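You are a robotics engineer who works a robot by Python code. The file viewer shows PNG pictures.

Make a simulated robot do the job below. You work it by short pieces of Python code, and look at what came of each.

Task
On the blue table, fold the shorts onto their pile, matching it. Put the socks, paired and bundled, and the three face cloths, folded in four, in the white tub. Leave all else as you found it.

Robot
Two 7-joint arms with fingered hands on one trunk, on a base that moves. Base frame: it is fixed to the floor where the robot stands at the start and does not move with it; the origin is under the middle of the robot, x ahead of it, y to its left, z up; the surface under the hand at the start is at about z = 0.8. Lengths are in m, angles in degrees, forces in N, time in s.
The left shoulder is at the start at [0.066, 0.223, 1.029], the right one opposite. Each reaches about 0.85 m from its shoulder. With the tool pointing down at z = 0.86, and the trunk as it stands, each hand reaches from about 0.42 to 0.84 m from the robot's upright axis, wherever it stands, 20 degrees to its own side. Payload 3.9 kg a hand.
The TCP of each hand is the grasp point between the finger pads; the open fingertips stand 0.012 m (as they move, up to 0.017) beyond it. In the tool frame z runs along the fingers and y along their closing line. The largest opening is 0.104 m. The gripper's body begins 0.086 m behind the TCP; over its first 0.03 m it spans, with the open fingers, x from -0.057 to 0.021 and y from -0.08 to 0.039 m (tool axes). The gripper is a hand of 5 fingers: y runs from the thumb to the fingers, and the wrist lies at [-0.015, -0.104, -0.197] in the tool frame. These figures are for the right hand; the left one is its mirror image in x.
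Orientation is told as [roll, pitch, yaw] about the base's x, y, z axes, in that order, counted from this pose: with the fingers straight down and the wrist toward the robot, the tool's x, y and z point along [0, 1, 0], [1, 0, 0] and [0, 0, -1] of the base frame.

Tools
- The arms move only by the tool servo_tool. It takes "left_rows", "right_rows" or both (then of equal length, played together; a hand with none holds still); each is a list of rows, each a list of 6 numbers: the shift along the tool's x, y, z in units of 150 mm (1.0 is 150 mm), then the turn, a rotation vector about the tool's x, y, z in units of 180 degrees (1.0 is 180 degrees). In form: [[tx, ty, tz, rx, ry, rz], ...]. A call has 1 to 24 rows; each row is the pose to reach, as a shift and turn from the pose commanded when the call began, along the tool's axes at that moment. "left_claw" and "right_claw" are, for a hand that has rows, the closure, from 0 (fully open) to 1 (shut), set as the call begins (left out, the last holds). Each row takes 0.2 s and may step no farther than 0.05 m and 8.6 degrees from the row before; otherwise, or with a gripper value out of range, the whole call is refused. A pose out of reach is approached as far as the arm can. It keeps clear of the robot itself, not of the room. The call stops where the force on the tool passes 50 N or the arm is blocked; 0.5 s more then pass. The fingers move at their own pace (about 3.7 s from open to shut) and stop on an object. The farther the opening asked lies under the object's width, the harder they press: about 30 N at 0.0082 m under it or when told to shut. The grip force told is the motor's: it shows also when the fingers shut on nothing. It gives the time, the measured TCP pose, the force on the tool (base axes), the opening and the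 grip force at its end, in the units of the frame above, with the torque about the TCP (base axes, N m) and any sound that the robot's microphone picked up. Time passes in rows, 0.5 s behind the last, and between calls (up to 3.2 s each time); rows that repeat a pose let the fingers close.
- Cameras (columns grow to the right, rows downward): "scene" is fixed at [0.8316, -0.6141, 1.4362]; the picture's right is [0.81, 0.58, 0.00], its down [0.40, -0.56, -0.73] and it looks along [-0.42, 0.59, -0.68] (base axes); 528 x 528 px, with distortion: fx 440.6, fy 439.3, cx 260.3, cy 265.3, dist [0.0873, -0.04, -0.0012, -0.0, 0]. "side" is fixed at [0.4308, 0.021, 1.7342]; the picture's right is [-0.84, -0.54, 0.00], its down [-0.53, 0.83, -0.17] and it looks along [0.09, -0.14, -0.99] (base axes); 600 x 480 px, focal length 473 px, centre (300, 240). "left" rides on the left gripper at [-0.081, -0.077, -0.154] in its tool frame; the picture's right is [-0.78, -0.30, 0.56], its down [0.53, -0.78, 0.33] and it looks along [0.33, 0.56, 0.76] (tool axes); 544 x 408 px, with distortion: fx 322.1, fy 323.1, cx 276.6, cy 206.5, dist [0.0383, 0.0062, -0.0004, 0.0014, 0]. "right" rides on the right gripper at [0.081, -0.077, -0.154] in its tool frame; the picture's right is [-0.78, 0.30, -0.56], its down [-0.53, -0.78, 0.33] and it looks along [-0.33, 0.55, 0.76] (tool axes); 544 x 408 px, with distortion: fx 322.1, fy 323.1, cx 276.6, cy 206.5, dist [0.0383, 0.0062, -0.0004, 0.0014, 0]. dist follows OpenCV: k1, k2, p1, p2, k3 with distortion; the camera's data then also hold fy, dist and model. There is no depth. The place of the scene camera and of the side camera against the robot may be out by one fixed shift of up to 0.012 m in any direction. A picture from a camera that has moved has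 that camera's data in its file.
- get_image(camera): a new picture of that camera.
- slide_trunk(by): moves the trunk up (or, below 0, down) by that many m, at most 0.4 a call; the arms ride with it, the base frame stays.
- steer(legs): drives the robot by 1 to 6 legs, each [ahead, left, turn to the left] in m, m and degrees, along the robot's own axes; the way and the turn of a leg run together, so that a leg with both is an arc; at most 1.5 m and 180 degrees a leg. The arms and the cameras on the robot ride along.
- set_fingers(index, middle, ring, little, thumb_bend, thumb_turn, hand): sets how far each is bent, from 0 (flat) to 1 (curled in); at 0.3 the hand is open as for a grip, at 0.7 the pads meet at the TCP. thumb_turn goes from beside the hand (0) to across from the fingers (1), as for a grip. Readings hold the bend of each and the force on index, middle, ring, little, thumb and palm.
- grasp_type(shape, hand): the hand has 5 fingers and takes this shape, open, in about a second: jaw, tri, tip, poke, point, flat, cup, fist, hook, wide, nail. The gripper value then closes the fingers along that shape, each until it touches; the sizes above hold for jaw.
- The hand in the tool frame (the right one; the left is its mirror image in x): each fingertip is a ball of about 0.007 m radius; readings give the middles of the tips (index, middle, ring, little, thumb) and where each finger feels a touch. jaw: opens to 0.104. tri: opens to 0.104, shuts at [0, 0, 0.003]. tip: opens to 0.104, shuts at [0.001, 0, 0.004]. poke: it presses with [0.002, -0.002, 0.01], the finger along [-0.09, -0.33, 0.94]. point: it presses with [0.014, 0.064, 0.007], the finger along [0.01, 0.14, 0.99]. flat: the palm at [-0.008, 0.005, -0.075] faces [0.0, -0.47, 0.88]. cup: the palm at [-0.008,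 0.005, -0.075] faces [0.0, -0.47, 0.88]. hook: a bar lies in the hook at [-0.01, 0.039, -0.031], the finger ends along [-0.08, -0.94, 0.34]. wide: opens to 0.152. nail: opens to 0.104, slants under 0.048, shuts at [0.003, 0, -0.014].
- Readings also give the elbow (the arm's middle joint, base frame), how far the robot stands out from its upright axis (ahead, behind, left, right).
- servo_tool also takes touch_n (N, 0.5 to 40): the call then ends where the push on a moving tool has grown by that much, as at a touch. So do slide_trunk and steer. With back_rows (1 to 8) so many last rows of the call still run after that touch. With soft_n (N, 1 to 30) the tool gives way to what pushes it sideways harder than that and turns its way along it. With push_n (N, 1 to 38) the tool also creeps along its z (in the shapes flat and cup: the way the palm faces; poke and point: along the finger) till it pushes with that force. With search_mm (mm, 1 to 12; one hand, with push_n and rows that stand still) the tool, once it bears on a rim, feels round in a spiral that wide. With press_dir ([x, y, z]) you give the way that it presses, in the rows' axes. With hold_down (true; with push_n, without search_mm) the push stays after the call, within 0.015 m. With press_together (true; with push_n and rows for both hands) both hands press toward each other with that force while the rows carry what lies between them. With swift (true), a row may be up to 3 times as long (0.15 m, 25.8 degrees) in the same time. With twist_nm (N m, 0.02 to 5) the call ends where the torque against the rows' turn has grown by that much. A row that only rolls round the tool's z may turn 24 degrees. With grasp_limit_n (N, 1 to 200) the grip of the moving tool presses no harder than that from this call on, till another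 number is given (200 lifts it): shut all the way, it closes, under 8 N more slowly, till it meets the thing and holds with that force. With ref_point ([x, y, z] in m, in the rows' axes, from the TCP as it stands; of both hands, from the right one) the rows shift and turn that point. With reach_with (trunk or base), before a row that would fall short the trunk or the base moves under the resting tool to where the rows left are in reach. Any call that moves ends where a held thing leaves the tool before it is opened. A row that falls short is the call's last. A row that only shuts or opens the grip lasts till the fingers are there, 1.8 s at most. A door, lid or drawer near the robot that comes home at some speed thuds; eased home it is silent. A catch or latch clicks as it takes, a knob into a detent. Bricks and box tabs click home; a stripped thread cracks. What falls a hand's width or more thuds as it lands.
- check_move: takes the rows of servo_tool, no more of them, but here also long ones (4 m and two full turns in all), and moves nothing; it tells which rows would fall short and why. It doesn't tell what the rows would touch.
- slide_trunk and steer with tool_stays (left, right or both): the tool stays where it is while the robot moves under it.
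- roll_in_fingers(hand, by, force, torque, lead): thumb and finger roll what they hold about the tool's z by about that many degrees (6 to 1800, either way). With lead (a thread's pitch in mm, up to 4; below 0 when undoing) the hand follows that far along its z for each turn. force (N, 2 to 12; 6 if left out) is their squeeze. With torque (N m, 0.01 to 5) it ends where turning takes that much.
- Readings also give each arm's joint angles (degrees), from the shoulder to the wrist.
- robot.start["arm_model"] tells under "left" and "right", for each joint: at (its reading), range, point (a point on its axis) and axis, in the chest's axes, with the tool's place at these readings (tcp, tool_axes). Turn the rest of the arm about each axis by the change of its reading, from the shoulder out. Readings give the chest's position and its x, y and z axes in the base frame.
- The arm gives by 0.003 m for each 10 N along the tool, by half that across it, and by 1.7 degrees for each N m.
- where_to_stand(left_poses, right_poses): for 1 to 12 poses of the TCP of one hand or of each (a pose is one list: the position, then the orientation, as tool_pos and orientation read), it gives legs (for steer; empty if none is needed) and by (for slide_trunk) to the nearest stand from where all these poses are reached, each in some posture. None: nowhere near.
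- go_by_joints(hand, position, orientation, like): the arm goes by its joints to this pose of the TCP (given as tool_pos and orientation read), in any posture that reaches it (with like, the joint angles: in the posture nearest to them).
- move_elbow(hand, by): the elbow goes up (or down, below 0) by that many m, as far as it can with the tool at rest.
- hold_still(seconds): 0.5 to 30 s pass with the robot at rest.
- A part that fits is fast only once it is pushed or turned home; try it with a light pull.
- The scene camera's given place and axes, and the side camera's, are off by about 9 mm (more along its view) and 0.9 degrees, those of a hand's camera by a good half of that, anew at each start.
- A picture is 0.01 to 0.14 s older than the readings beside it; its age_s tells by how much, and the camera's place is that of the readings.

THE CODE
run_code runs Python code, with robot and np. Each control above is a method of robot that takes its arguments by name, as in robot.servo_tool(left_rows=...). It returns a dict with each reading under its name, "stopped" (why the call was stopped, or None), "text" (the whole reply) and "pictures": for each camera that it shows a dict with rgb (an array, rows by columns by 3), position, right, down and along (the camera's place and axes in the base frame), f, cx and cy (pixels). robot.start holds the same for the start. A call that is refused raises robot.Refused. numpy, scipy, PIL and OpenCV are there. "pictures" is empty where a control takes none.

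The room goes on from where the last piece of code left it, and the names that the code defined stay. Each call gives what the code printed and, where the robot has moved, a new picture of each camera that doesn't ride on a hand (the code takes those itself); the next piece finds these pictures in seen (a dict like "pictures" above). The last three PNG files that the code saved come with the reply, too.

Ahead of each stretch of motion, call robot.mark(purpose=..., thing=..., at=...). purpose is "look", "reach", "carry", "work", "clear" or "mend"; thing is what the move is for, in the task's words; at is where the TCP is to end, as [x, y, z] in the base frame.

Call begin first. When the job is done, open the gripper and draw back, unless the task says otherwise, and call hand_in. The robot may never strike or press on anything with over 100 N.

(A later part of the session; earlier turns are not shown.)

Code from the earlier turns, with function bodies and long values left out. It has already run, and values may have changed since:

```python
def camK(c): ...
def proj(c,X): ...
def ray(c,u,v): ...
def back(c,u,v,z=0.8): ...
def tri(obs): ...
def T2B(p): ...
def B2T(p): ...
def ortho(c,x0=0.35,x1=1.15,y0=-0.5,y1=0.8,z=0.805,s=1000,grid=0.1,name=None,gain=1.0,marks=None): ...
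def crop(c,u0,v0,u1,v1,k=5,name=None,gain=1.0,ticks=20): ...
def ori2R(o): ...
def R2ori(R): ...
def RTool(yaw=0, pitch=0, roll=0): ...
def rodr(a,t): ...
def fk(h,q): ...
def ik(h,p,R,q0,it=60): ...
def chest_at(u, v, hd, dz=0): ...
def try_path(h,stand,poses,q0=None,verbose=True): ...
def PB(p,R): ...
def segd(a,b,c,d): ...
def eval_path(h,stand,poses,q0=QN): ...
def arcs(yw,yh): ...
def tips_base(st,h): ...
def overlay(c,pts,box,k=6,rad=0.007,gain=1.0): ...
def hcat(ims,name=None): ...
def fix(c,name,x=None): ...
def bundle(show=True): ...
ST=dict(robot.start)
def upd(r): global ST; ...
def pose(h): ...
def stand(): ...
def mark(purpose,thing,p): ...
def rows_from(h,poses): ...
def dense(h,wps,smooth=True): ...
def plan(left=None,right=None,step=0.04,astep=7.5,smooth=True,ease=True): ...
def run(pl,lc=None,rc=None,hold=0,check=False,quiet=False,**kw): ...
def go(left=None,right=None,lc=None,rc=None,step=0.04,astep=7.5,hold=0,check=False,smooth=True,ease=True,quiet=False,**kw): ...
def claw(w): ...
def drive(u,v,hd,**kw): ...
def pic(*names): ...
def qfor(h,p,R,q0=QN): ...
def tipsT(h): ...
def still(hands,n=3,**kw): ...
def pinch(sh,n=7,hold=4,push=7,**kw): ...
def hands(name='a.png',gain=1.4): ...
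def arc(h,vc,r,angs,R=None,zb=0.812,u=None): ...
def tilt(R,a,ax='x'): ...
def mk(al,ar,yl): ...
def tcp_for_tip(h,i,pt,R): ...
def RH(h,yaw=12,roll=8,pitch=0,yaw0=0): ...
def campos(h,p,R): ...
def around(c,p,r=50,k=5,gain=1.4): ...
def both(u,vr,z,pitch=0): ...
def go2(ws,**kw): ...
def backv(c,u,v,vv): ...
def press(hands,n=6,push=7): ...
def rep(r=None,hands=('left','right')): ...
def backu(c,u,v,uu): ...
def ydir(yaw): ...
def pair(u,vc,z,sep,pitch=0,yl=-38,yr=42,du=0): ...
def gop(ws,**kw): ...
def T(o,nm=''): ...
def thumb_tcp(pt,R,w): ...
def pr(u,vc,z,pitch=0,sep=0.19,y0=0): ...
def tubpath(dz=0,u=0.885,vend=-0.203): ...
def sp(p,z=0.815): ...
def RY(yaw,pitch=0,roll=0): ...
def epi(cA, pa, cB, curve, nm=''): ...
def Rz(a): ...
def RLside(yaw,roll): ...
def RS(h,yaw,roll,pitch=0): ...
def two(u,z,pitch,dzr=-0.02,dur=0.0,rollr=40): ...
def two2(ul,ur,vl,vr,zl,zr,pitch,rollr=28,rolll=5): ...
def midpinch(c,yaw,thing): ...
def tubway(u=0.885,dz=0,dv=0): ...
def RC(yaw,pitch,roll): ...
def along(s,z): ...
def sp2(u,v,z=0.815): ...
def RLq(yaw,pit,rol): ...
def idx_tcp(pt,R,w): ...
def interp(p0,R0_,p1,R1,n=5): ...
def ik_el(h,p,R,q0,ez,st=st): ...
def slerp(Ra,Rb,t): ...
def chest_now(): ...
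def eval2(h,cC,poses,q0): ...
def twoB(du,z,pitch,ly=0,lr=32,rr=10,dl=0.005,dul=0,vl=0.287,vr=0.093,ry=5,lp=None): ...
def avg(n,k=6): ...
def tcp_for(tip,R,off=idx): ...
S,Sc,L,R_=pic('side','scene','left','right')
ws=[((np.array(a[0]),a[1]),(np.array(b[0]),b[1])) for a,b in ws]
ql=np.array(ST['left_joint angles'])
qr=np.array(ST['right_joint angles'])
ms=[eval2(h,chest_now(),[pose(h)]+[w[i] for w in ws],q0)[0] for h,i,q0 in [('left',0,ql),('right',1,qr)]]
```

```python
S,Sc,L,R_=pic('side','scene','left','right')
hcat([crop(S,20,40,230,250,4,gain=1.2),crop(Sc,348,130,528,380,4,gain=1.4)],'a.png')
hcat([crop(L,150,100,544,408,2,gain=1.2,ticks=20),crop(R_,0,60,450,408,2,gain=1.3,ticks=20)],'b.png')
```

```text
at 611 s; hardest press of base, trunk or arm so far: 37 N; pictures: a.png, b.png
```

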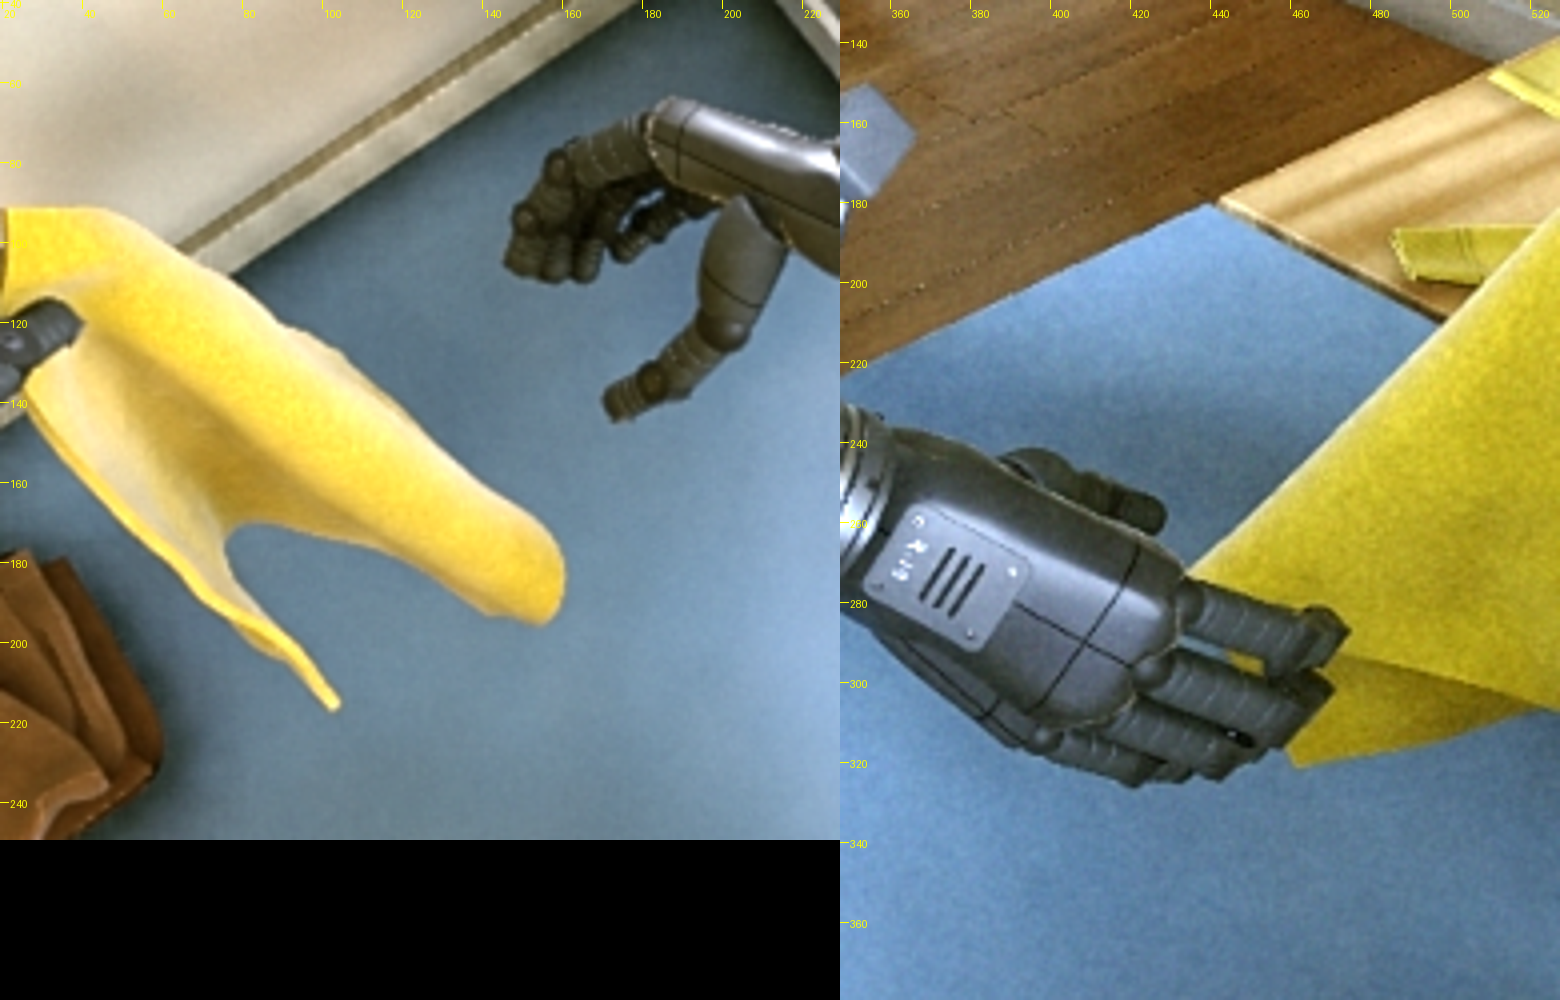

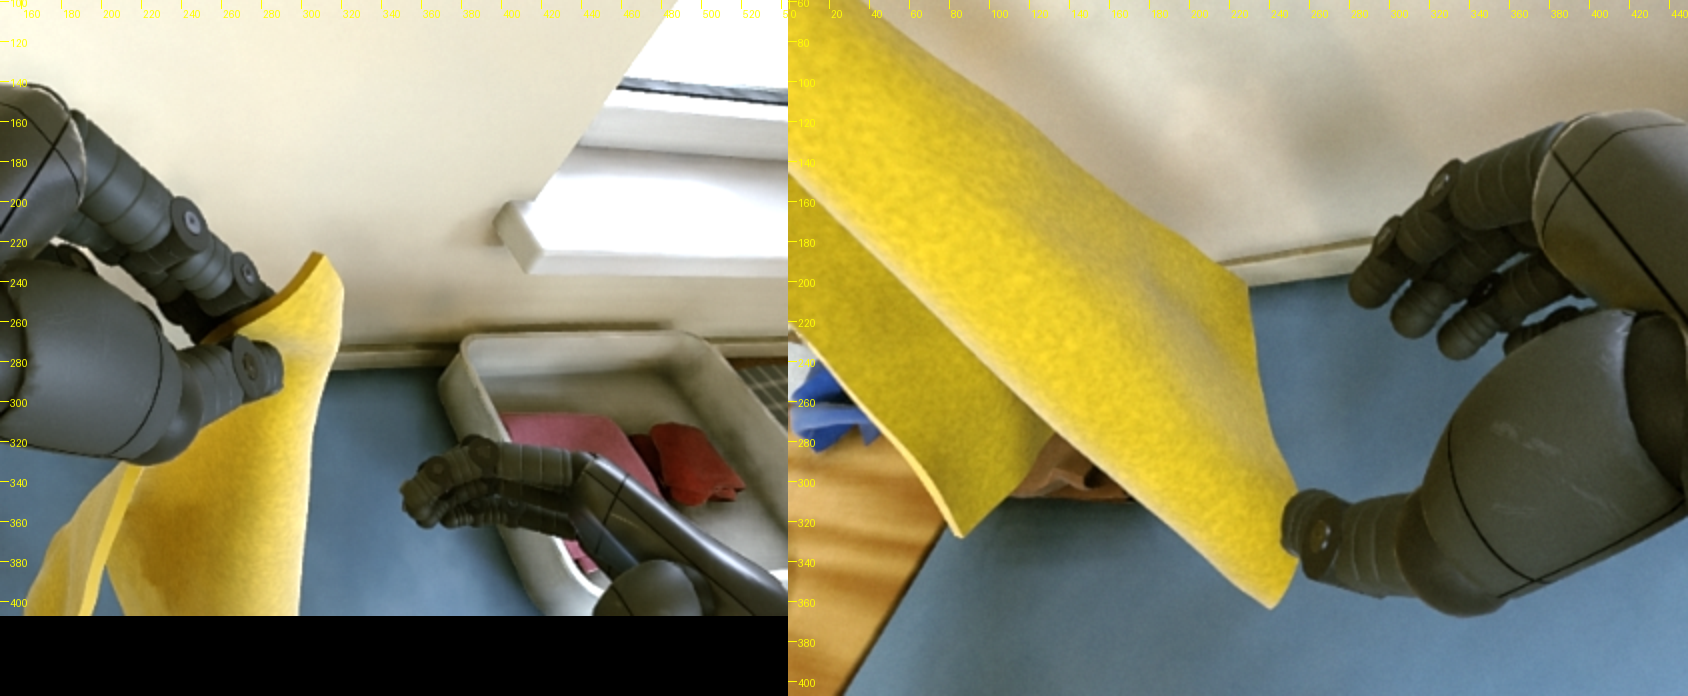

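```python
T([(R_,230,203),(S,103,126)],'B');T([(R_,87,328),(S,103,216)],'D');T([(R_,242,363),(S,155,195)],'nose')
wl=[((0.745,0.265,1.182),RS('left',-14,52,-8))]
Rw=RS('right',52,58,0)
wr=[((0.845,0.135,1.0),Rw)]
ql=np.array(ST['left_joint angles']);qr=np.array(ST['right_joint angles'])
ml=eval2('left',chest_now(),[pose('left')]+wl,ql);mr=eval2('right',chest_now(),interp(*pose('right'),*wr[0])+[((0.79,0.2,0.985),Rw)],qr)
print(ml[0],mr[0],np.round(mr[1][-2],2),np.round(mr[2][-1]))
if min(ml[0],mr[0])>3:
    mark('mend','yellow face cloth',wr[0][0])
    go(left=wl,right=wr,rc=claw(0.045),step=0.012,astep=5)
```

```text
B [0.852 0.224 0.982] [[-0.4, 1.5], [-0.3, -0.8]]
D [0.729 0.31  0.985] [[-1.5, 11.6], [-3.8, -3.7]]
nose [0.745 0.232 0.884] [[0.9, 6.3], [-2.3, -1.7]]
38.31122380142894 19.175395914985202 [[ 0.32 -0.07  1.03]
 [ 0.35 -0.13  1.03]
 [ 0.44 -0.15  1.01]
 [ 0.67 -0.18  0.98]
 [ 0.76 -0.15  1.01]
 [ 0.92 -0.06  1.09]
 [ 0.91 -0.01  1.07]] [ 80.  28. -40.  71. 106. -75.  21.]
  > hardest press of base, trunk or arm so far: 37 N
  > stops so far: 1
left t=614.7 [0.7446 0.2646 1.1814] rpy [-52.1  -8.1 -13.9] F [ 0.2 -0.2  0.6] w 0.0 g 29.4 q [113  27 -62  64 123 -69  25] elb [0.42 0.51 1.1 ]
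right t=614.7 [0.8453 0.1353 1.0006] rpy [58.2 -0.  51.8] F [ 0.5  0.8 -0.3] w 0.0456 g 0.1 q [102  38 -78  55 142 -72   1] elb [ 0.66 -0.22  1.04]
at 615 s; hardest press of base, trunk or arm so far: 37 N; pictures: scene, side
```

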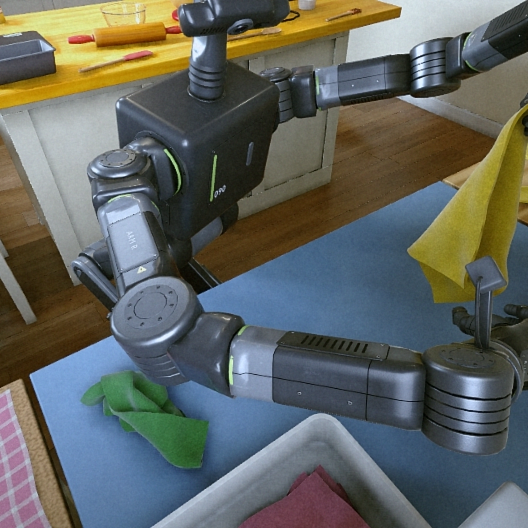

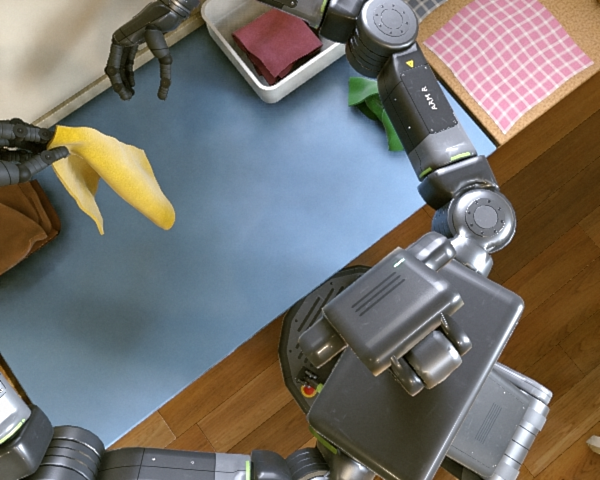

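```python
S,Sc,L,R_=pic('side','scene','left','right')
hcat([crop(S,20,60,230,270,4,gain=1.2),crop(Sc,348,130,528,380,4,gain=1.4)],'a.png')
crop(R_,0,0,544,408,2,name='b.png',gain=1.4,ticks=20)
```

```text
at 616 s; hardest press of base, trunk or arm so far: 37 N; pictures: a.png, b.png
```

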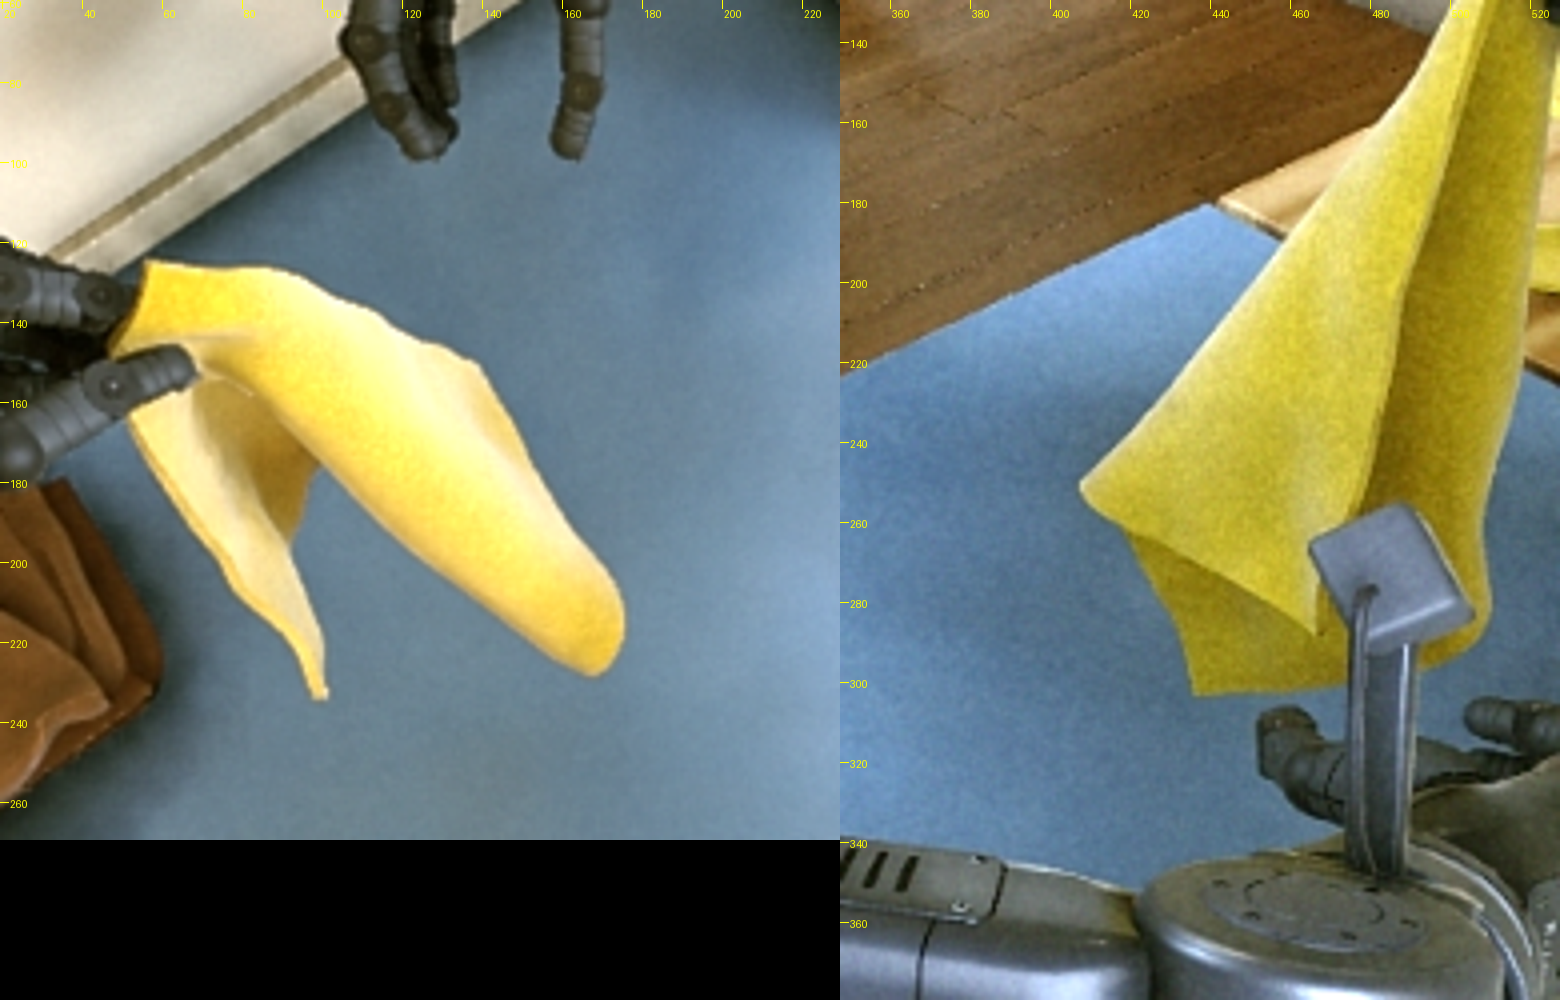

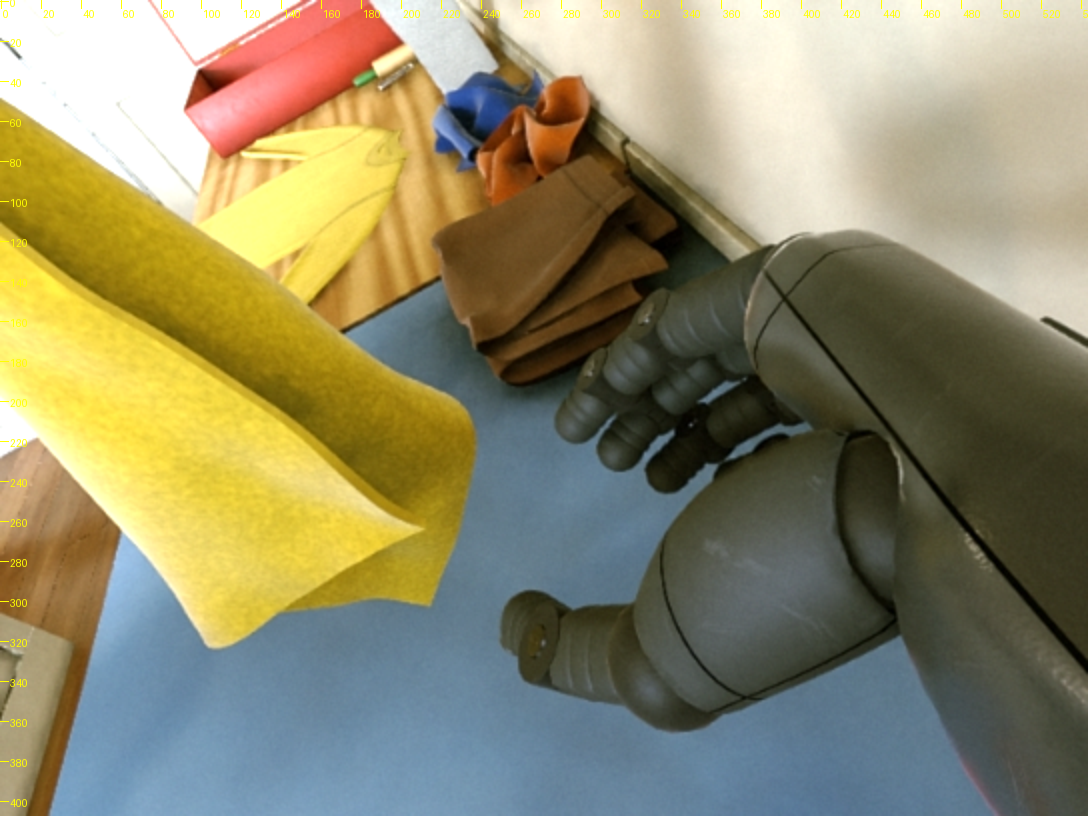

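```python
B_=T([(R_,211,265),(Sc,467,288),(S,139,150)],'B')
edS=[(139,150),(130,145.5),(122,143),(112,137),(100,132),(85,126)]
for px in [(195,254),(180,243),(160,223),(140,205),(100,178)]:
    epi(R_,px,S,edS,'edge %s'%(px,))
for px in [(195,273),(180,281),(160,293),(145,303)]:
    epi(R_,px,Sc,[(467,288),(445,275),(420,262),(408,252)],'bot %s'%(px,))
T([(R_,215,302),(Sc,436,303)],'C');epi(R_,(237,215),Sc,[(510,285),(508,260),(515,230)],'pleat')
```

```text
B [0.788 0.199 0.959] [[0.6, -5.0], [-0.4, 0.4], [1.9, 0.4]]
edge (195, 254) [0.782 0.2   0.973] err 2.3 [139. 150.]
edge (180, 243) [0.779 0.201 0.988] err 0.1 [137.2 149.1]
edge (160, 223) [0.778 0.205 1.009] err 0.4 [131.4 146.2]
edge (140, 205) [0.776 0.209 1.027] err 0.4 [126.  144.2]
edge (100, 178) [0.769 0.212 1.054] err 0.5 [120.5 142.1]
bot (195, 273) [0.786 0.17  0.987] err 0.1 [458.2 282.8]
bot (180, 281) [0.77  0.178 0.978] err 0.0 [450.5 278.2]
bot (160, 293) [0.75  0.182 0.972] err 0.4 [440.  272.4]
bot (145, 303) [0.733 0.188 0.965] err 0.3 [431.2 267.8]
C [0.73  0.254 0.838] [[-1.2, 0.3], [0.5, 0.6]]
pleat [0.82  0.239 0.962] err 20.0 [510. 285.]
at 616 s; hardest press of base, trunk or arm so far: 37 N; pictures: none, as the robot has not moved
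```

```python
Rg=RS('right',60,66,0);G=np.array([0.7555,0.206,0.985])
wr=[((0.812,0.192,0.99),Rg),(G,Rg)]
qr=np.array(ST['right_joint angles'])
mr=eval2('right',chest_now(),[pose('right')]+wr,qr);print(mr[0],np.round(mr[2]),np.round(mr[1][1],2))
if mr[0]>3:
    mark('reach','yellow face cloth',G)
    go(right=wr,rc=claw(0.04),step=0.016)
    S,Sc,L,R_=pic('side','scene','left','right')
    hcat([crop(S,60,80,220,240,5,gain=1.2),crop(Sc,388,200,528,360,5,gain=1.4)],'a.png')
    crop(R_,0,0,544,408,2,name='b.png',gain=1.4,ticks=20)
```

```text
28.857254342356043 [[ 91.  34. -53.  54. 122. -79.   8.]
 [ 86.  22. -40.  49. 116. -86.   8.]
 [ 77.  25. -36.  70. 112. -80.  19.]] [[ 0.32 -0.07  1.03]
 [ 0.35 -0.13  1.03]
 [ 0.44 -0.14  1.01]
 [ 0.67 -0.13  0.97]
 [ 0.76 -0.1   0.99]
 [ 0.92  0.01  1.06]
 [ 0.9   0.06  1.04]]
  > hardest press of base, trunk or arm so far: 37 N
  > stops so far: 1
right t=618.3 [0.7553 0.2063 0.9842] rpy [65.6  0.2 60.1] F [ 0.7  0.8 -0.6] w 0.0407 g 0.0 q [ 91  34 -67  70 138 -66  10] elb [ 0.67 -0.2   0.99]
at 619 s; hardest press of base, trunk or arm so far: 37 N; pictures: scene, side, a.png, b.png
```

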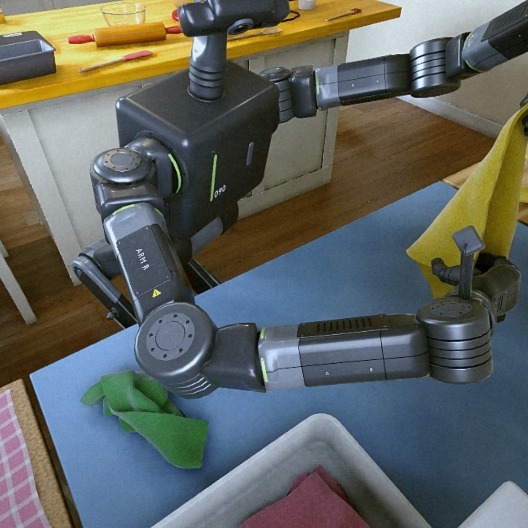

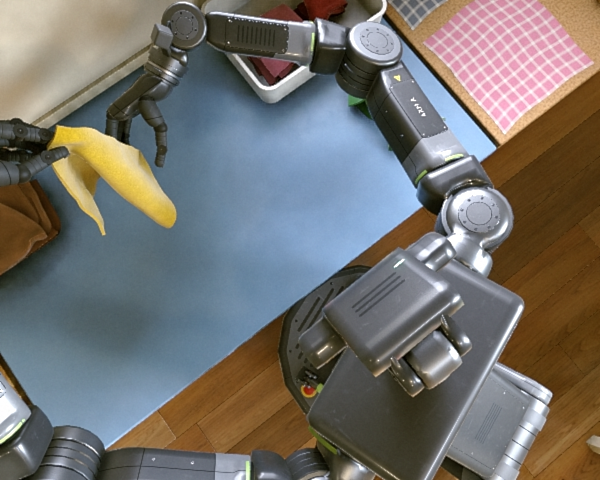

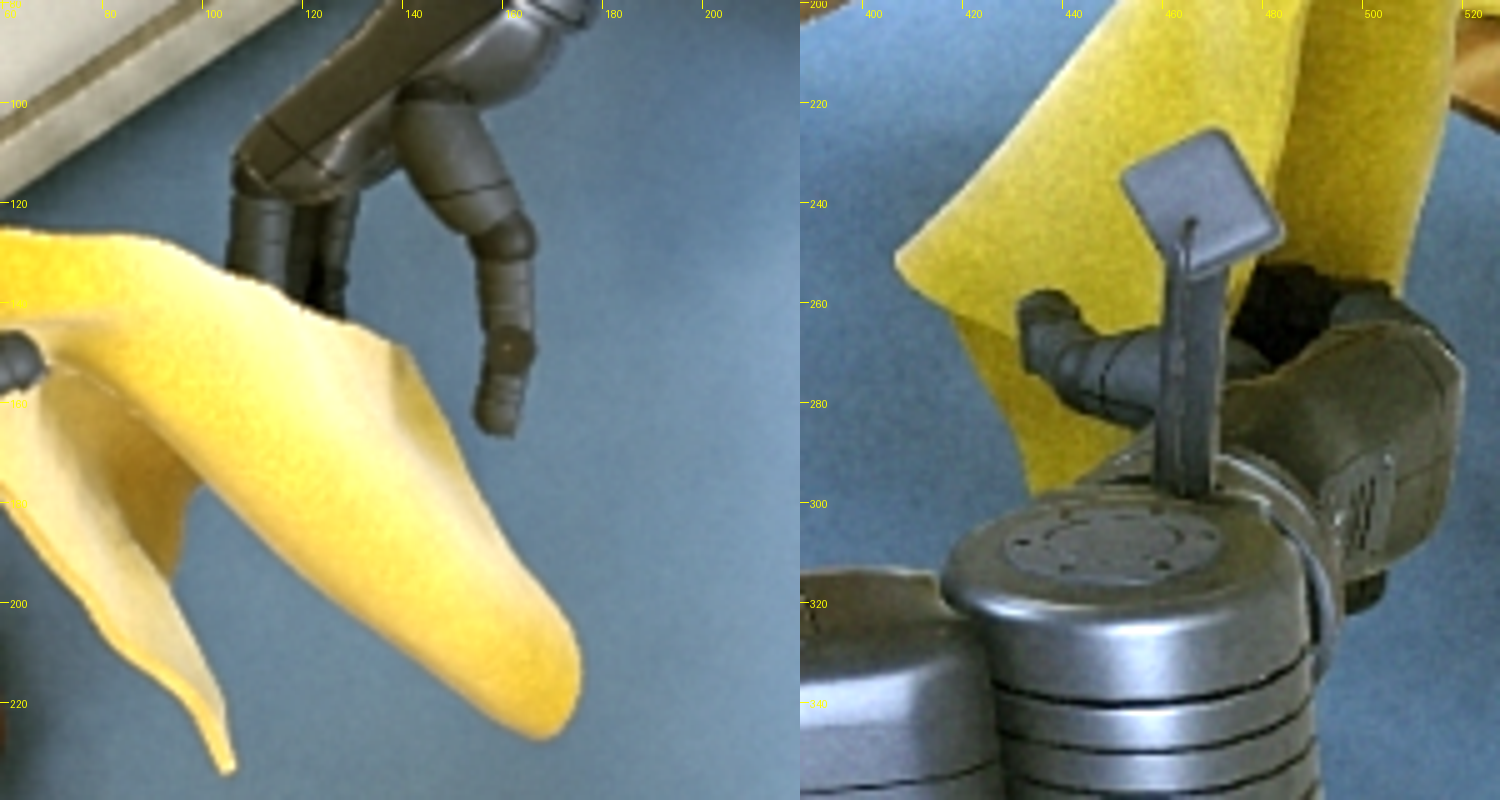

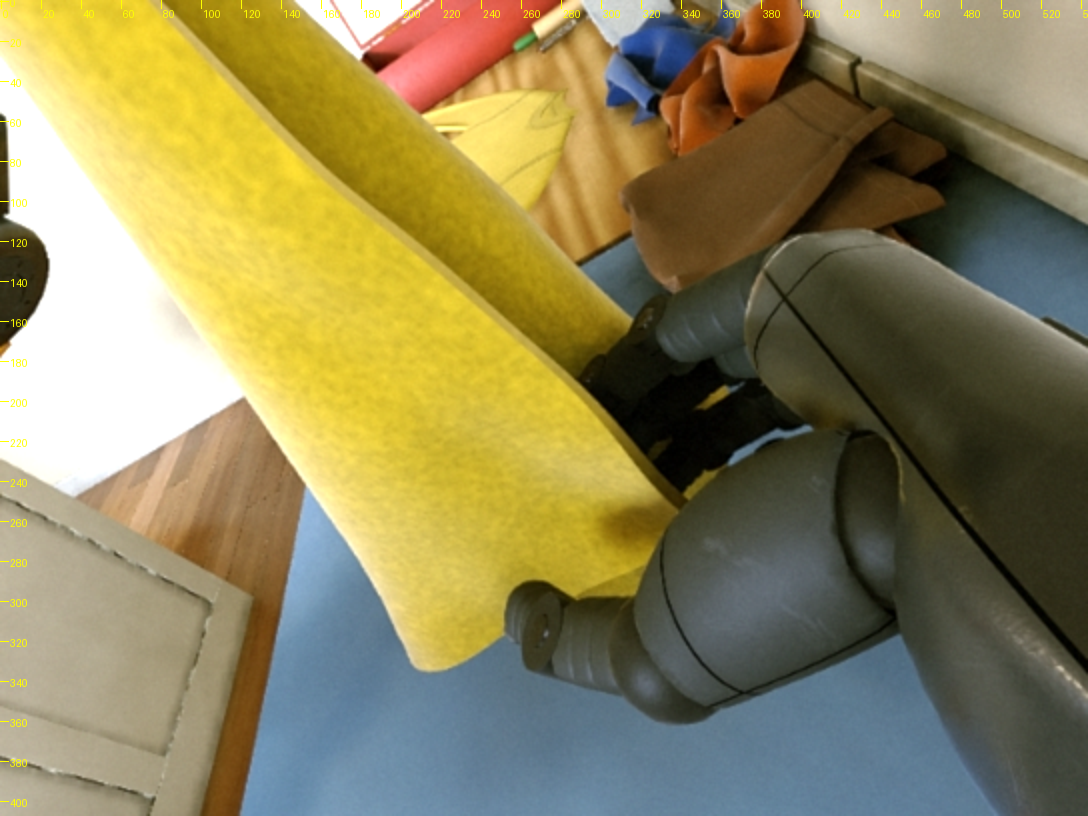

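```python
pinch({'right':(0,0,0)},n=1,hold=1,push=0)
pl0,Rl0=pose('left');pr0,Rr0=pose('right')
d0=pl0-pr0;a0=np.arctan2(d0[2],d0[1]);print(np.linalg.norm(d0))
m0=(pl0+pr0)/2;m1=np.array([0.80,0.192,1.075]);Rl1=RS('left',0,58,-10);Rr1=RS('right',5,8,-12);ws=[]
for t in [0.25,0.5,0.75,1.0]:
    a=a0*(1-t);d=np.array([0,np.cos(a),np.sin(a)])*0.202;m=m0+(m1-m0)*t+np.array([0,0,0.012*np.sin(np.pi*t)])
    ws.append(((m+d/2,slerp(Rl0,Rl1,t)),(m-d/2,slerp(Rr0,Rr1,t))))
ql=np.array(ST['left_joint angles']);qr=np.array(ST['right_joint angles'])
ms=[eval2(h,chest_now(),[pose(h)]+[w[i] for w in ws],q0)[0] for h,i,q0 in [('left',0,ql),('right',1,qr)]];print(ms)
if min(ms)>2 and ST['right_finger_force']>20:
    mark('work','yellow face cloth',ws[-1][1][0])
    r=gop(ws,step=0.025,astep=6.5)
```

```text
> hardest press of base, trunk or arm so far: 37 N
  > stops so far: 1
right t=622.5 [0.7554 0.2062 0.9844] rpy [65.7  0.2 60.1] F [ 0.6  0.9 -0.2] w 0.0 g 30.5 q [ 91  34 -67  70 138 -66  10] elb [ 0.67 -0.2   0.99]
0.20555823992241212
[np.float64(39.543182656299024), np.float64(24.494556067243863)]
  > hardest press of base, trunk or arm so far: 37 N
  > stops so far: 1
left t=625.9 [0.7999 0.2929 1.0755] rpy [-57.9 -10.1  -0.1] F [-0.2 -0.2  0.7] w 0.0 g 29.9 q [100  33 -66  74 117 -48  27] elb [0.41 0.54 1.04]
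right t=625.9 [0.8002 0.0901 1.075 ] rpy [  8.3 -11.9   5.1] F [ 0.3  0.6 -0.3] w 0.0 g 29.8 q [135  43 -94 106  73 -84  79] elb [ 0.61 -0.26  1.17]
at 626 s; hardest press of base, trunk or arm so far: 37 N; pictures: scene, side
```

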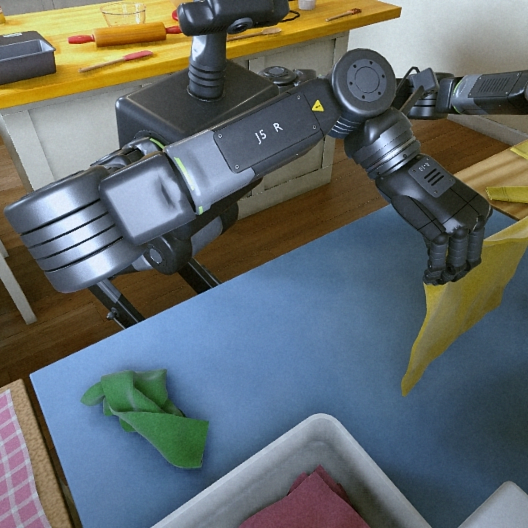

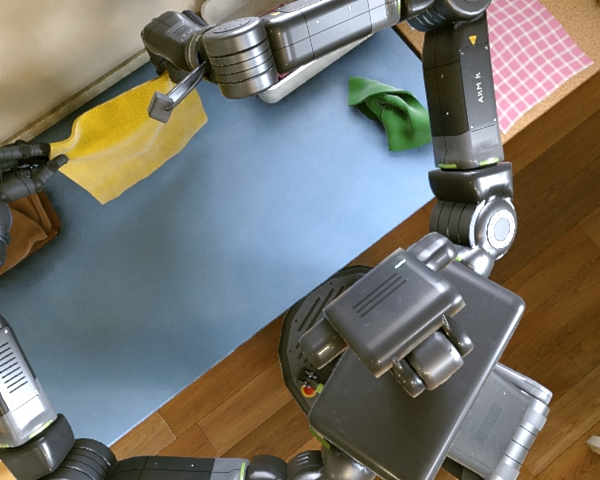

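```python
S,Sc,L,R_=pic('side','scene','left','right')
hcat([crop(S,30,40,240,250,4,gain=1.2),crop(Sc,348,170,528,400,4,gain=1.4)],'a.png')
hcat([crop(L,100,100,544,408,2,gain=1.2,ticks=20),crop(R_,0,100,450,408,2,gain=1.3,ticks=20)],'b.png')
```

```text
at 627 s; hardest press of base, trunk or arm so far: 37 N; pictures: a.png, b.png
```

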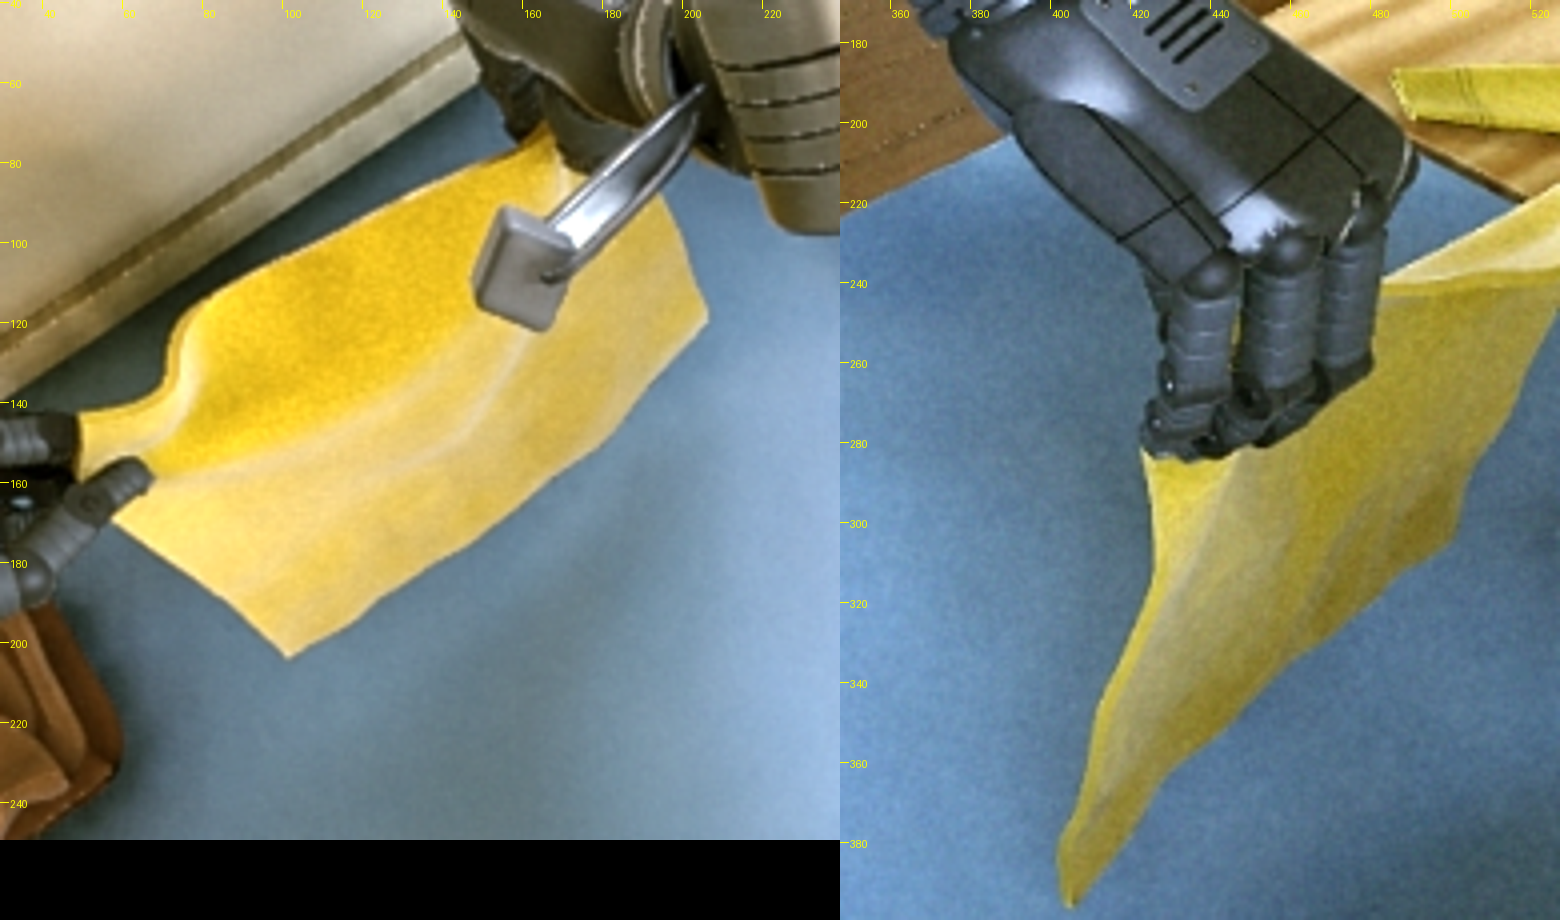

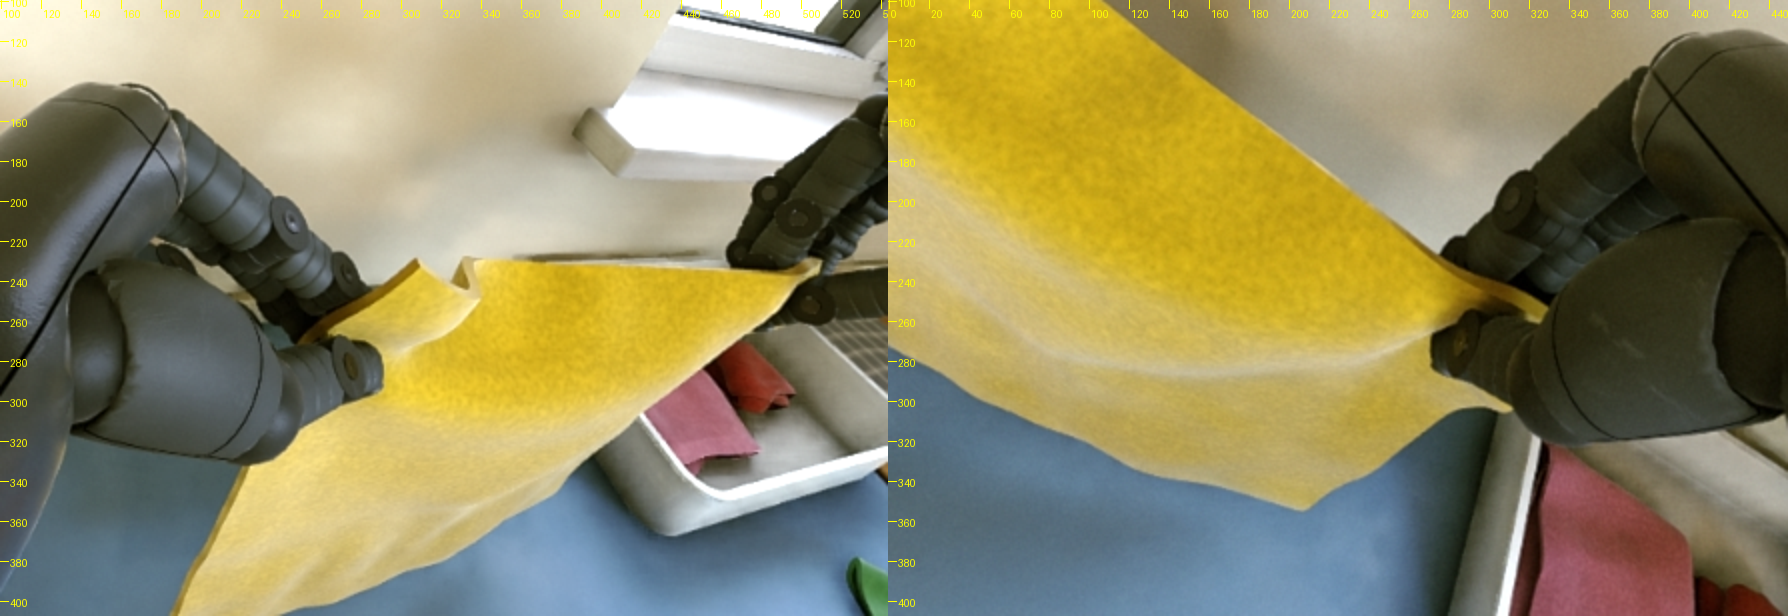

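```python
Cc=T([(Sc,405,396),(S,206,119),(R_,208,354)],'C')
Dd=T([(Sc,501,304),(S,102,204)],'D')
T([(L,308,229),(S,49,143)],'A')
print(np.linalg.norm(Cc-Dd),Cc-pose('right')[0],Dd-pose('left')[0])
```

```text
C [0.822 0.062 0.845] [[-1.3, -0.4], [1.1, -0.9], [-2.4, -2.9]]
D [0.799 0.323 0.855] [[-1.1, 0.1], [-0.9, -0.2]]
A [0.794 0.286 1.112] [[-0.6, -1.8], [0.7, 0.5]]
0.2628484949024919 [ 0.02224353 -0.02853191 -0.23036618] [-0.00068863  0.03029469 -0.2201674 ]
at 627 s; hardest press of base, trunk or arm so far: 37 N; pictures: none, as the robot has not moved
```

```python
ub=0.858
def twoC(du,z,pitch,rr=8,dl=0.003,dr=0.013,vl=0.293,vr=0.091,ry=5,Rl=None,dul=0.004):
    return (np.array([ub+du+dul,vl,z+dl]),RS('left',0,58,pitch+3) if Rl is None else Rl),(np.array([ub+du,vr,z+dr]),RS('right',ry,rr,pitch))
ws0=[twoC(-0.008,1.036,-14)]
ws1=[twoC(-0.02,1.019,-14),twoC(-0.043,1.004,-14),twoC(-0.075,0.975,-14),twoC(-0.115,0.936,-11),twoC(-0.145,0.904,-5)]
ql=np.array(ST['left_joint angles']);qr=np.array(ST['right_joint angles'])
ms=[eval2(h,chest_now(),[pose(h)]+[w[i] for w in ws0+ws1],q0)[0] for h,i,q0 in [('left',0,ql),('right',1,qr)]];print(ms)
mark('work','yellow face cloth',ws0[-1][1][0])
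r=gop(ws0,step=0.012,astep=5)
```

```text
[np.float64(37.268044260467725), np.float64(15.170231327990933)]
  > hardest press of base, trunk or arm so far: 37 N
  > stops so far: 1
left t=629.2 [0.8539 0.2932 1.039 ] rpy [-58.1 -11.1   0.3] F [-0.2 -0.3  0.9] w 0.0 g 29.9 q [ 97  24 -63  58 118 -50  16] elb [0.44 0.5  1.02]
right t=629.2 [0.8498 0.091  1.0487] rpy [  7.9 -14.1   5. ] F [ 0.   1.2 -0.5] w 0.0 g 29.4 q [131  42 -97 101  67 -77  77] elb [ 0.62 -0.25  1.16]
at 629 s; hardest press of base, trunk or arm so far: 37 N; pictures: scene, side
```

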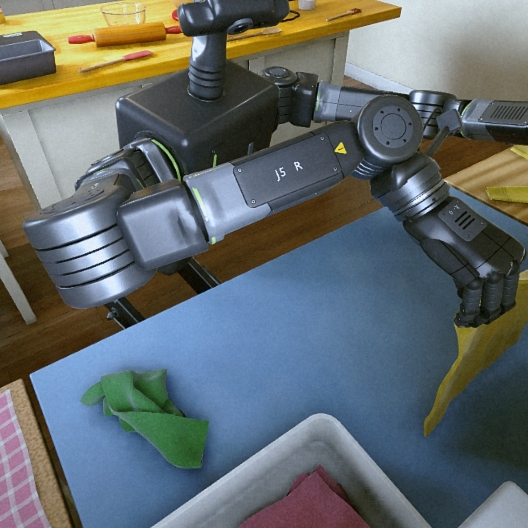

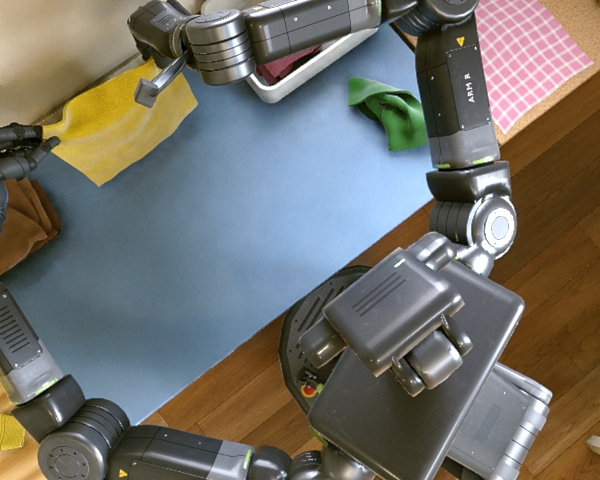

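```python
mark('work','yellow face cloth',ws1[-1][1][0])
r=gop(ws1,step=0.016,astep=5)
S,Sc,L,R_=pic('side','scene','left','right')
hcat([ortho(S,0.62,0.92,-0.02,0.42,z=0.806,s=2000,grid=0.05,gain=1.1),ortho(Sc,0.62,0.92,-0.02,0.42,z=0.806,s=2000,grid=0.05,gain=1.1)],'a.png')
hcat([crop(L,0,0,544,408,1,gain=1.1,ticks=40),crop(R_,0,0,544,408,1,gain=1.3,ticks=40)],'b.png')
```

```text
> hardest press of base, trunk or arm so far: 37 N
  > stops so far: 1
left t=633.2 [0.7173 0.2934 0.9073] rpy [-58.   -1.9  -0.1] F [-0.1 -0.   0.5] w 0.0 g 30.0 q [ 83  48 -71  96 114 -37  29] elb [0.33 0.58 0.97]
right t=633.2 [0.7128 0.0912 0.917 ] rpy [ 7.9 -4.9  4.9] F [ 0.3  1.  -0.1] w 0.0 g 29.9 q [ 124   45 -101  129   64  -84  103] elb [ 0.63 -0.26  1.13]
at 634 s; hardest press of base, trunk or arm so far: 37 N; pictures: scene, side, a.png, b.png
```

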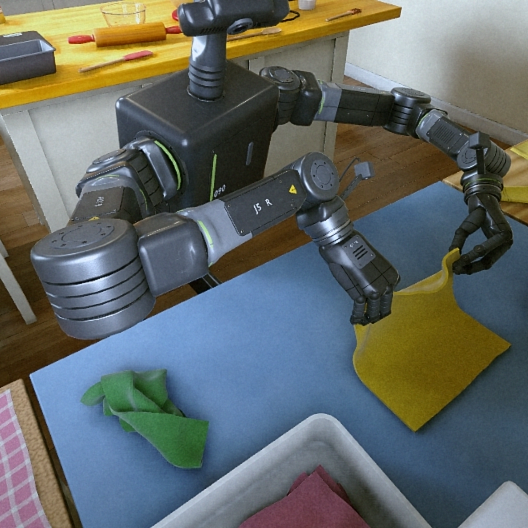

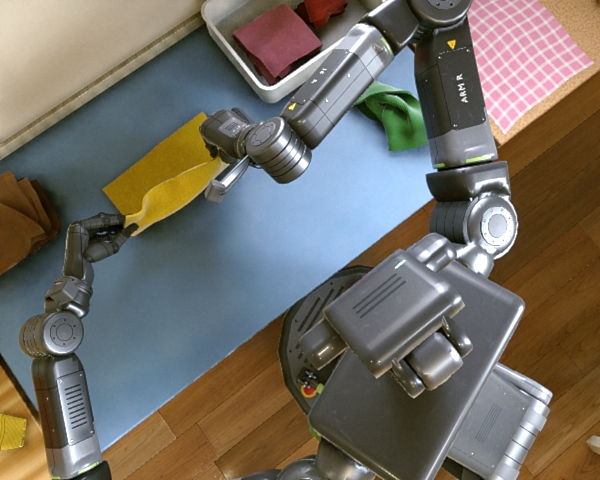

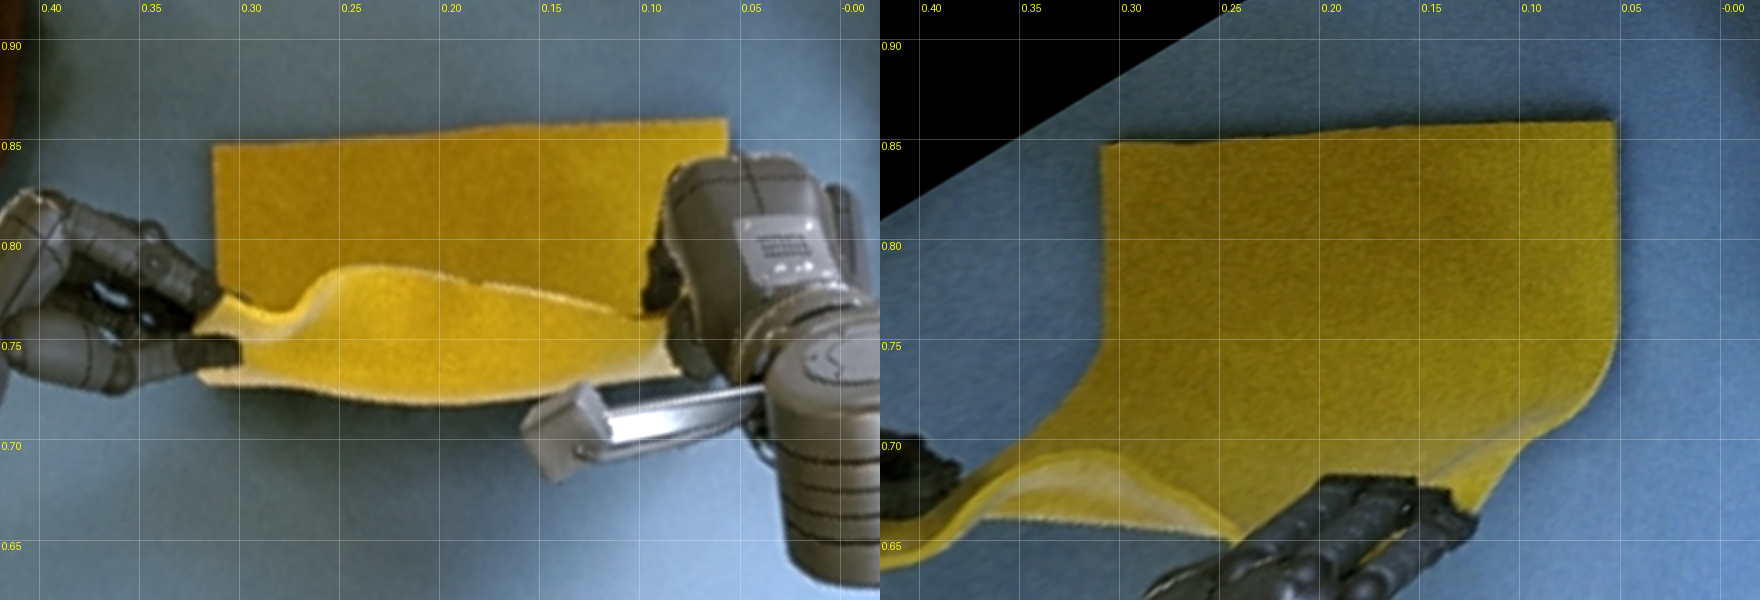

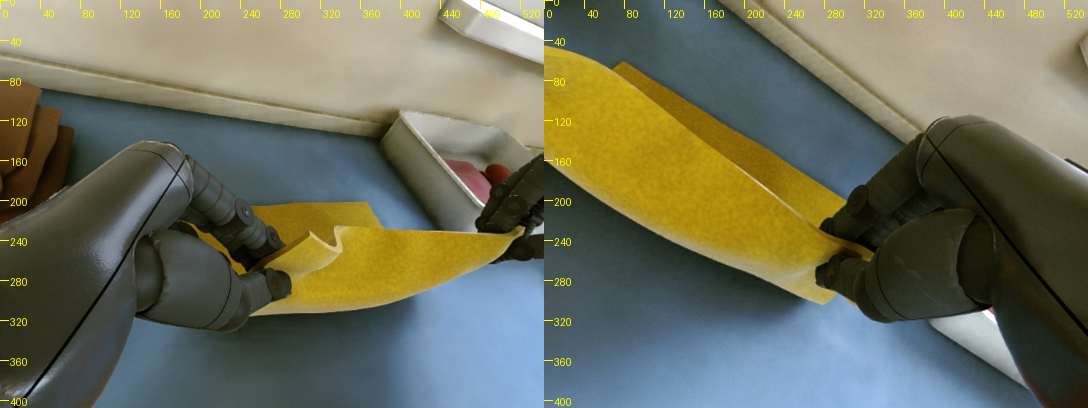

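```python
ws2=[(((0.743,0.294,0.902),RS('left',10,52,10)),((0.750,0.091,0.910),RS('right',4,6,6))),
     (((0.775,0.294,0.878),RS('left',20,46,24)),((0.786,0.091,0.880),RS('right',3,5,16))),
     (((0.797,0.295,0.849),RS('left',30,40,36)),((0.814,0.091,0.839),RS('right',1,3,25)))]
ws2=[((np.array(a[0]),a[1]),(np.array(b[0]),b[1])) for a,b in ws2]
ql=np.array(ST['left_joint angles']);qr=np.array(ST['right_joint angles'])
ms=[eval2(h,chest_now(),[pose(h)]+[w[i] for w in ws2],q0)[0] for h,i,q0 in [('left',0,ql),('right',1,qr)]];print(ms)
Rf=ws2[-1][0][1];print(np.round(ws2[-1][0][0]+np.array([[0.058,0.04,-0.075],[0.045,0.045,-0.04],[0.042,0.01,-0.012],[0.028,0.0,0.0]])@Rf.T,3))
if min(ms)>2:
    mark('work','yellow face cloth',ws2[-1][1][0])
    r=gop(ws2,step=0.012,astep=5)
    S,Sc,L,R_=pic('side','scene','left','right')
    hcat([ortho(S,0.62,0.92,-0.02,0.42,z=0.81,s=2000,grid=0.05,gain=1.1),ortho(Sc,0.62,0.92,-0.02,0.42,z=0.81,s=2000,grid=0.05,gain=1.1)],'a.png')
    hcat([crop(L,100,60,544,408,2,gain=1.2,ticks=20),crop(R_,0,60,450,408,2,gain=1.3,ticks=20)],'b.png')
```

```text
[np.float64(44.05533513783631), np.float64(15.35220279517057)]
[[0.789 0.397 0.842]
 [0.799 0.366 0.824]
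 [0.775 0.328 0.829]
 [0.777 0.308 0.834]]
  > hardest press of base, trunk or arm so far: 37 N
  > stops so far: 1
left t=636.8 [0.7969 0.2942 0.8489] rpy [-39.8  36.   29.9] F [-0.4 -0.   0.8] w 0.0 g 30.4 q [100  26 -89  68 103 -61  73] elb [0.44 0.51 1.03]
right t=636.8 [0.8138 0.0914 0.8389] rpy [ 3.1 24.9  0.9] F [ 0.3  1.2 -0.3] w 0.0 g 30.1 q [ 112   36 -101   84   89  -79   69] elb [ 0.66 -0.21  1.08]
at 637 s; hardest press of base, trunk or arm so far: 37 N; pictures: scene, side, a.png, b.png
```

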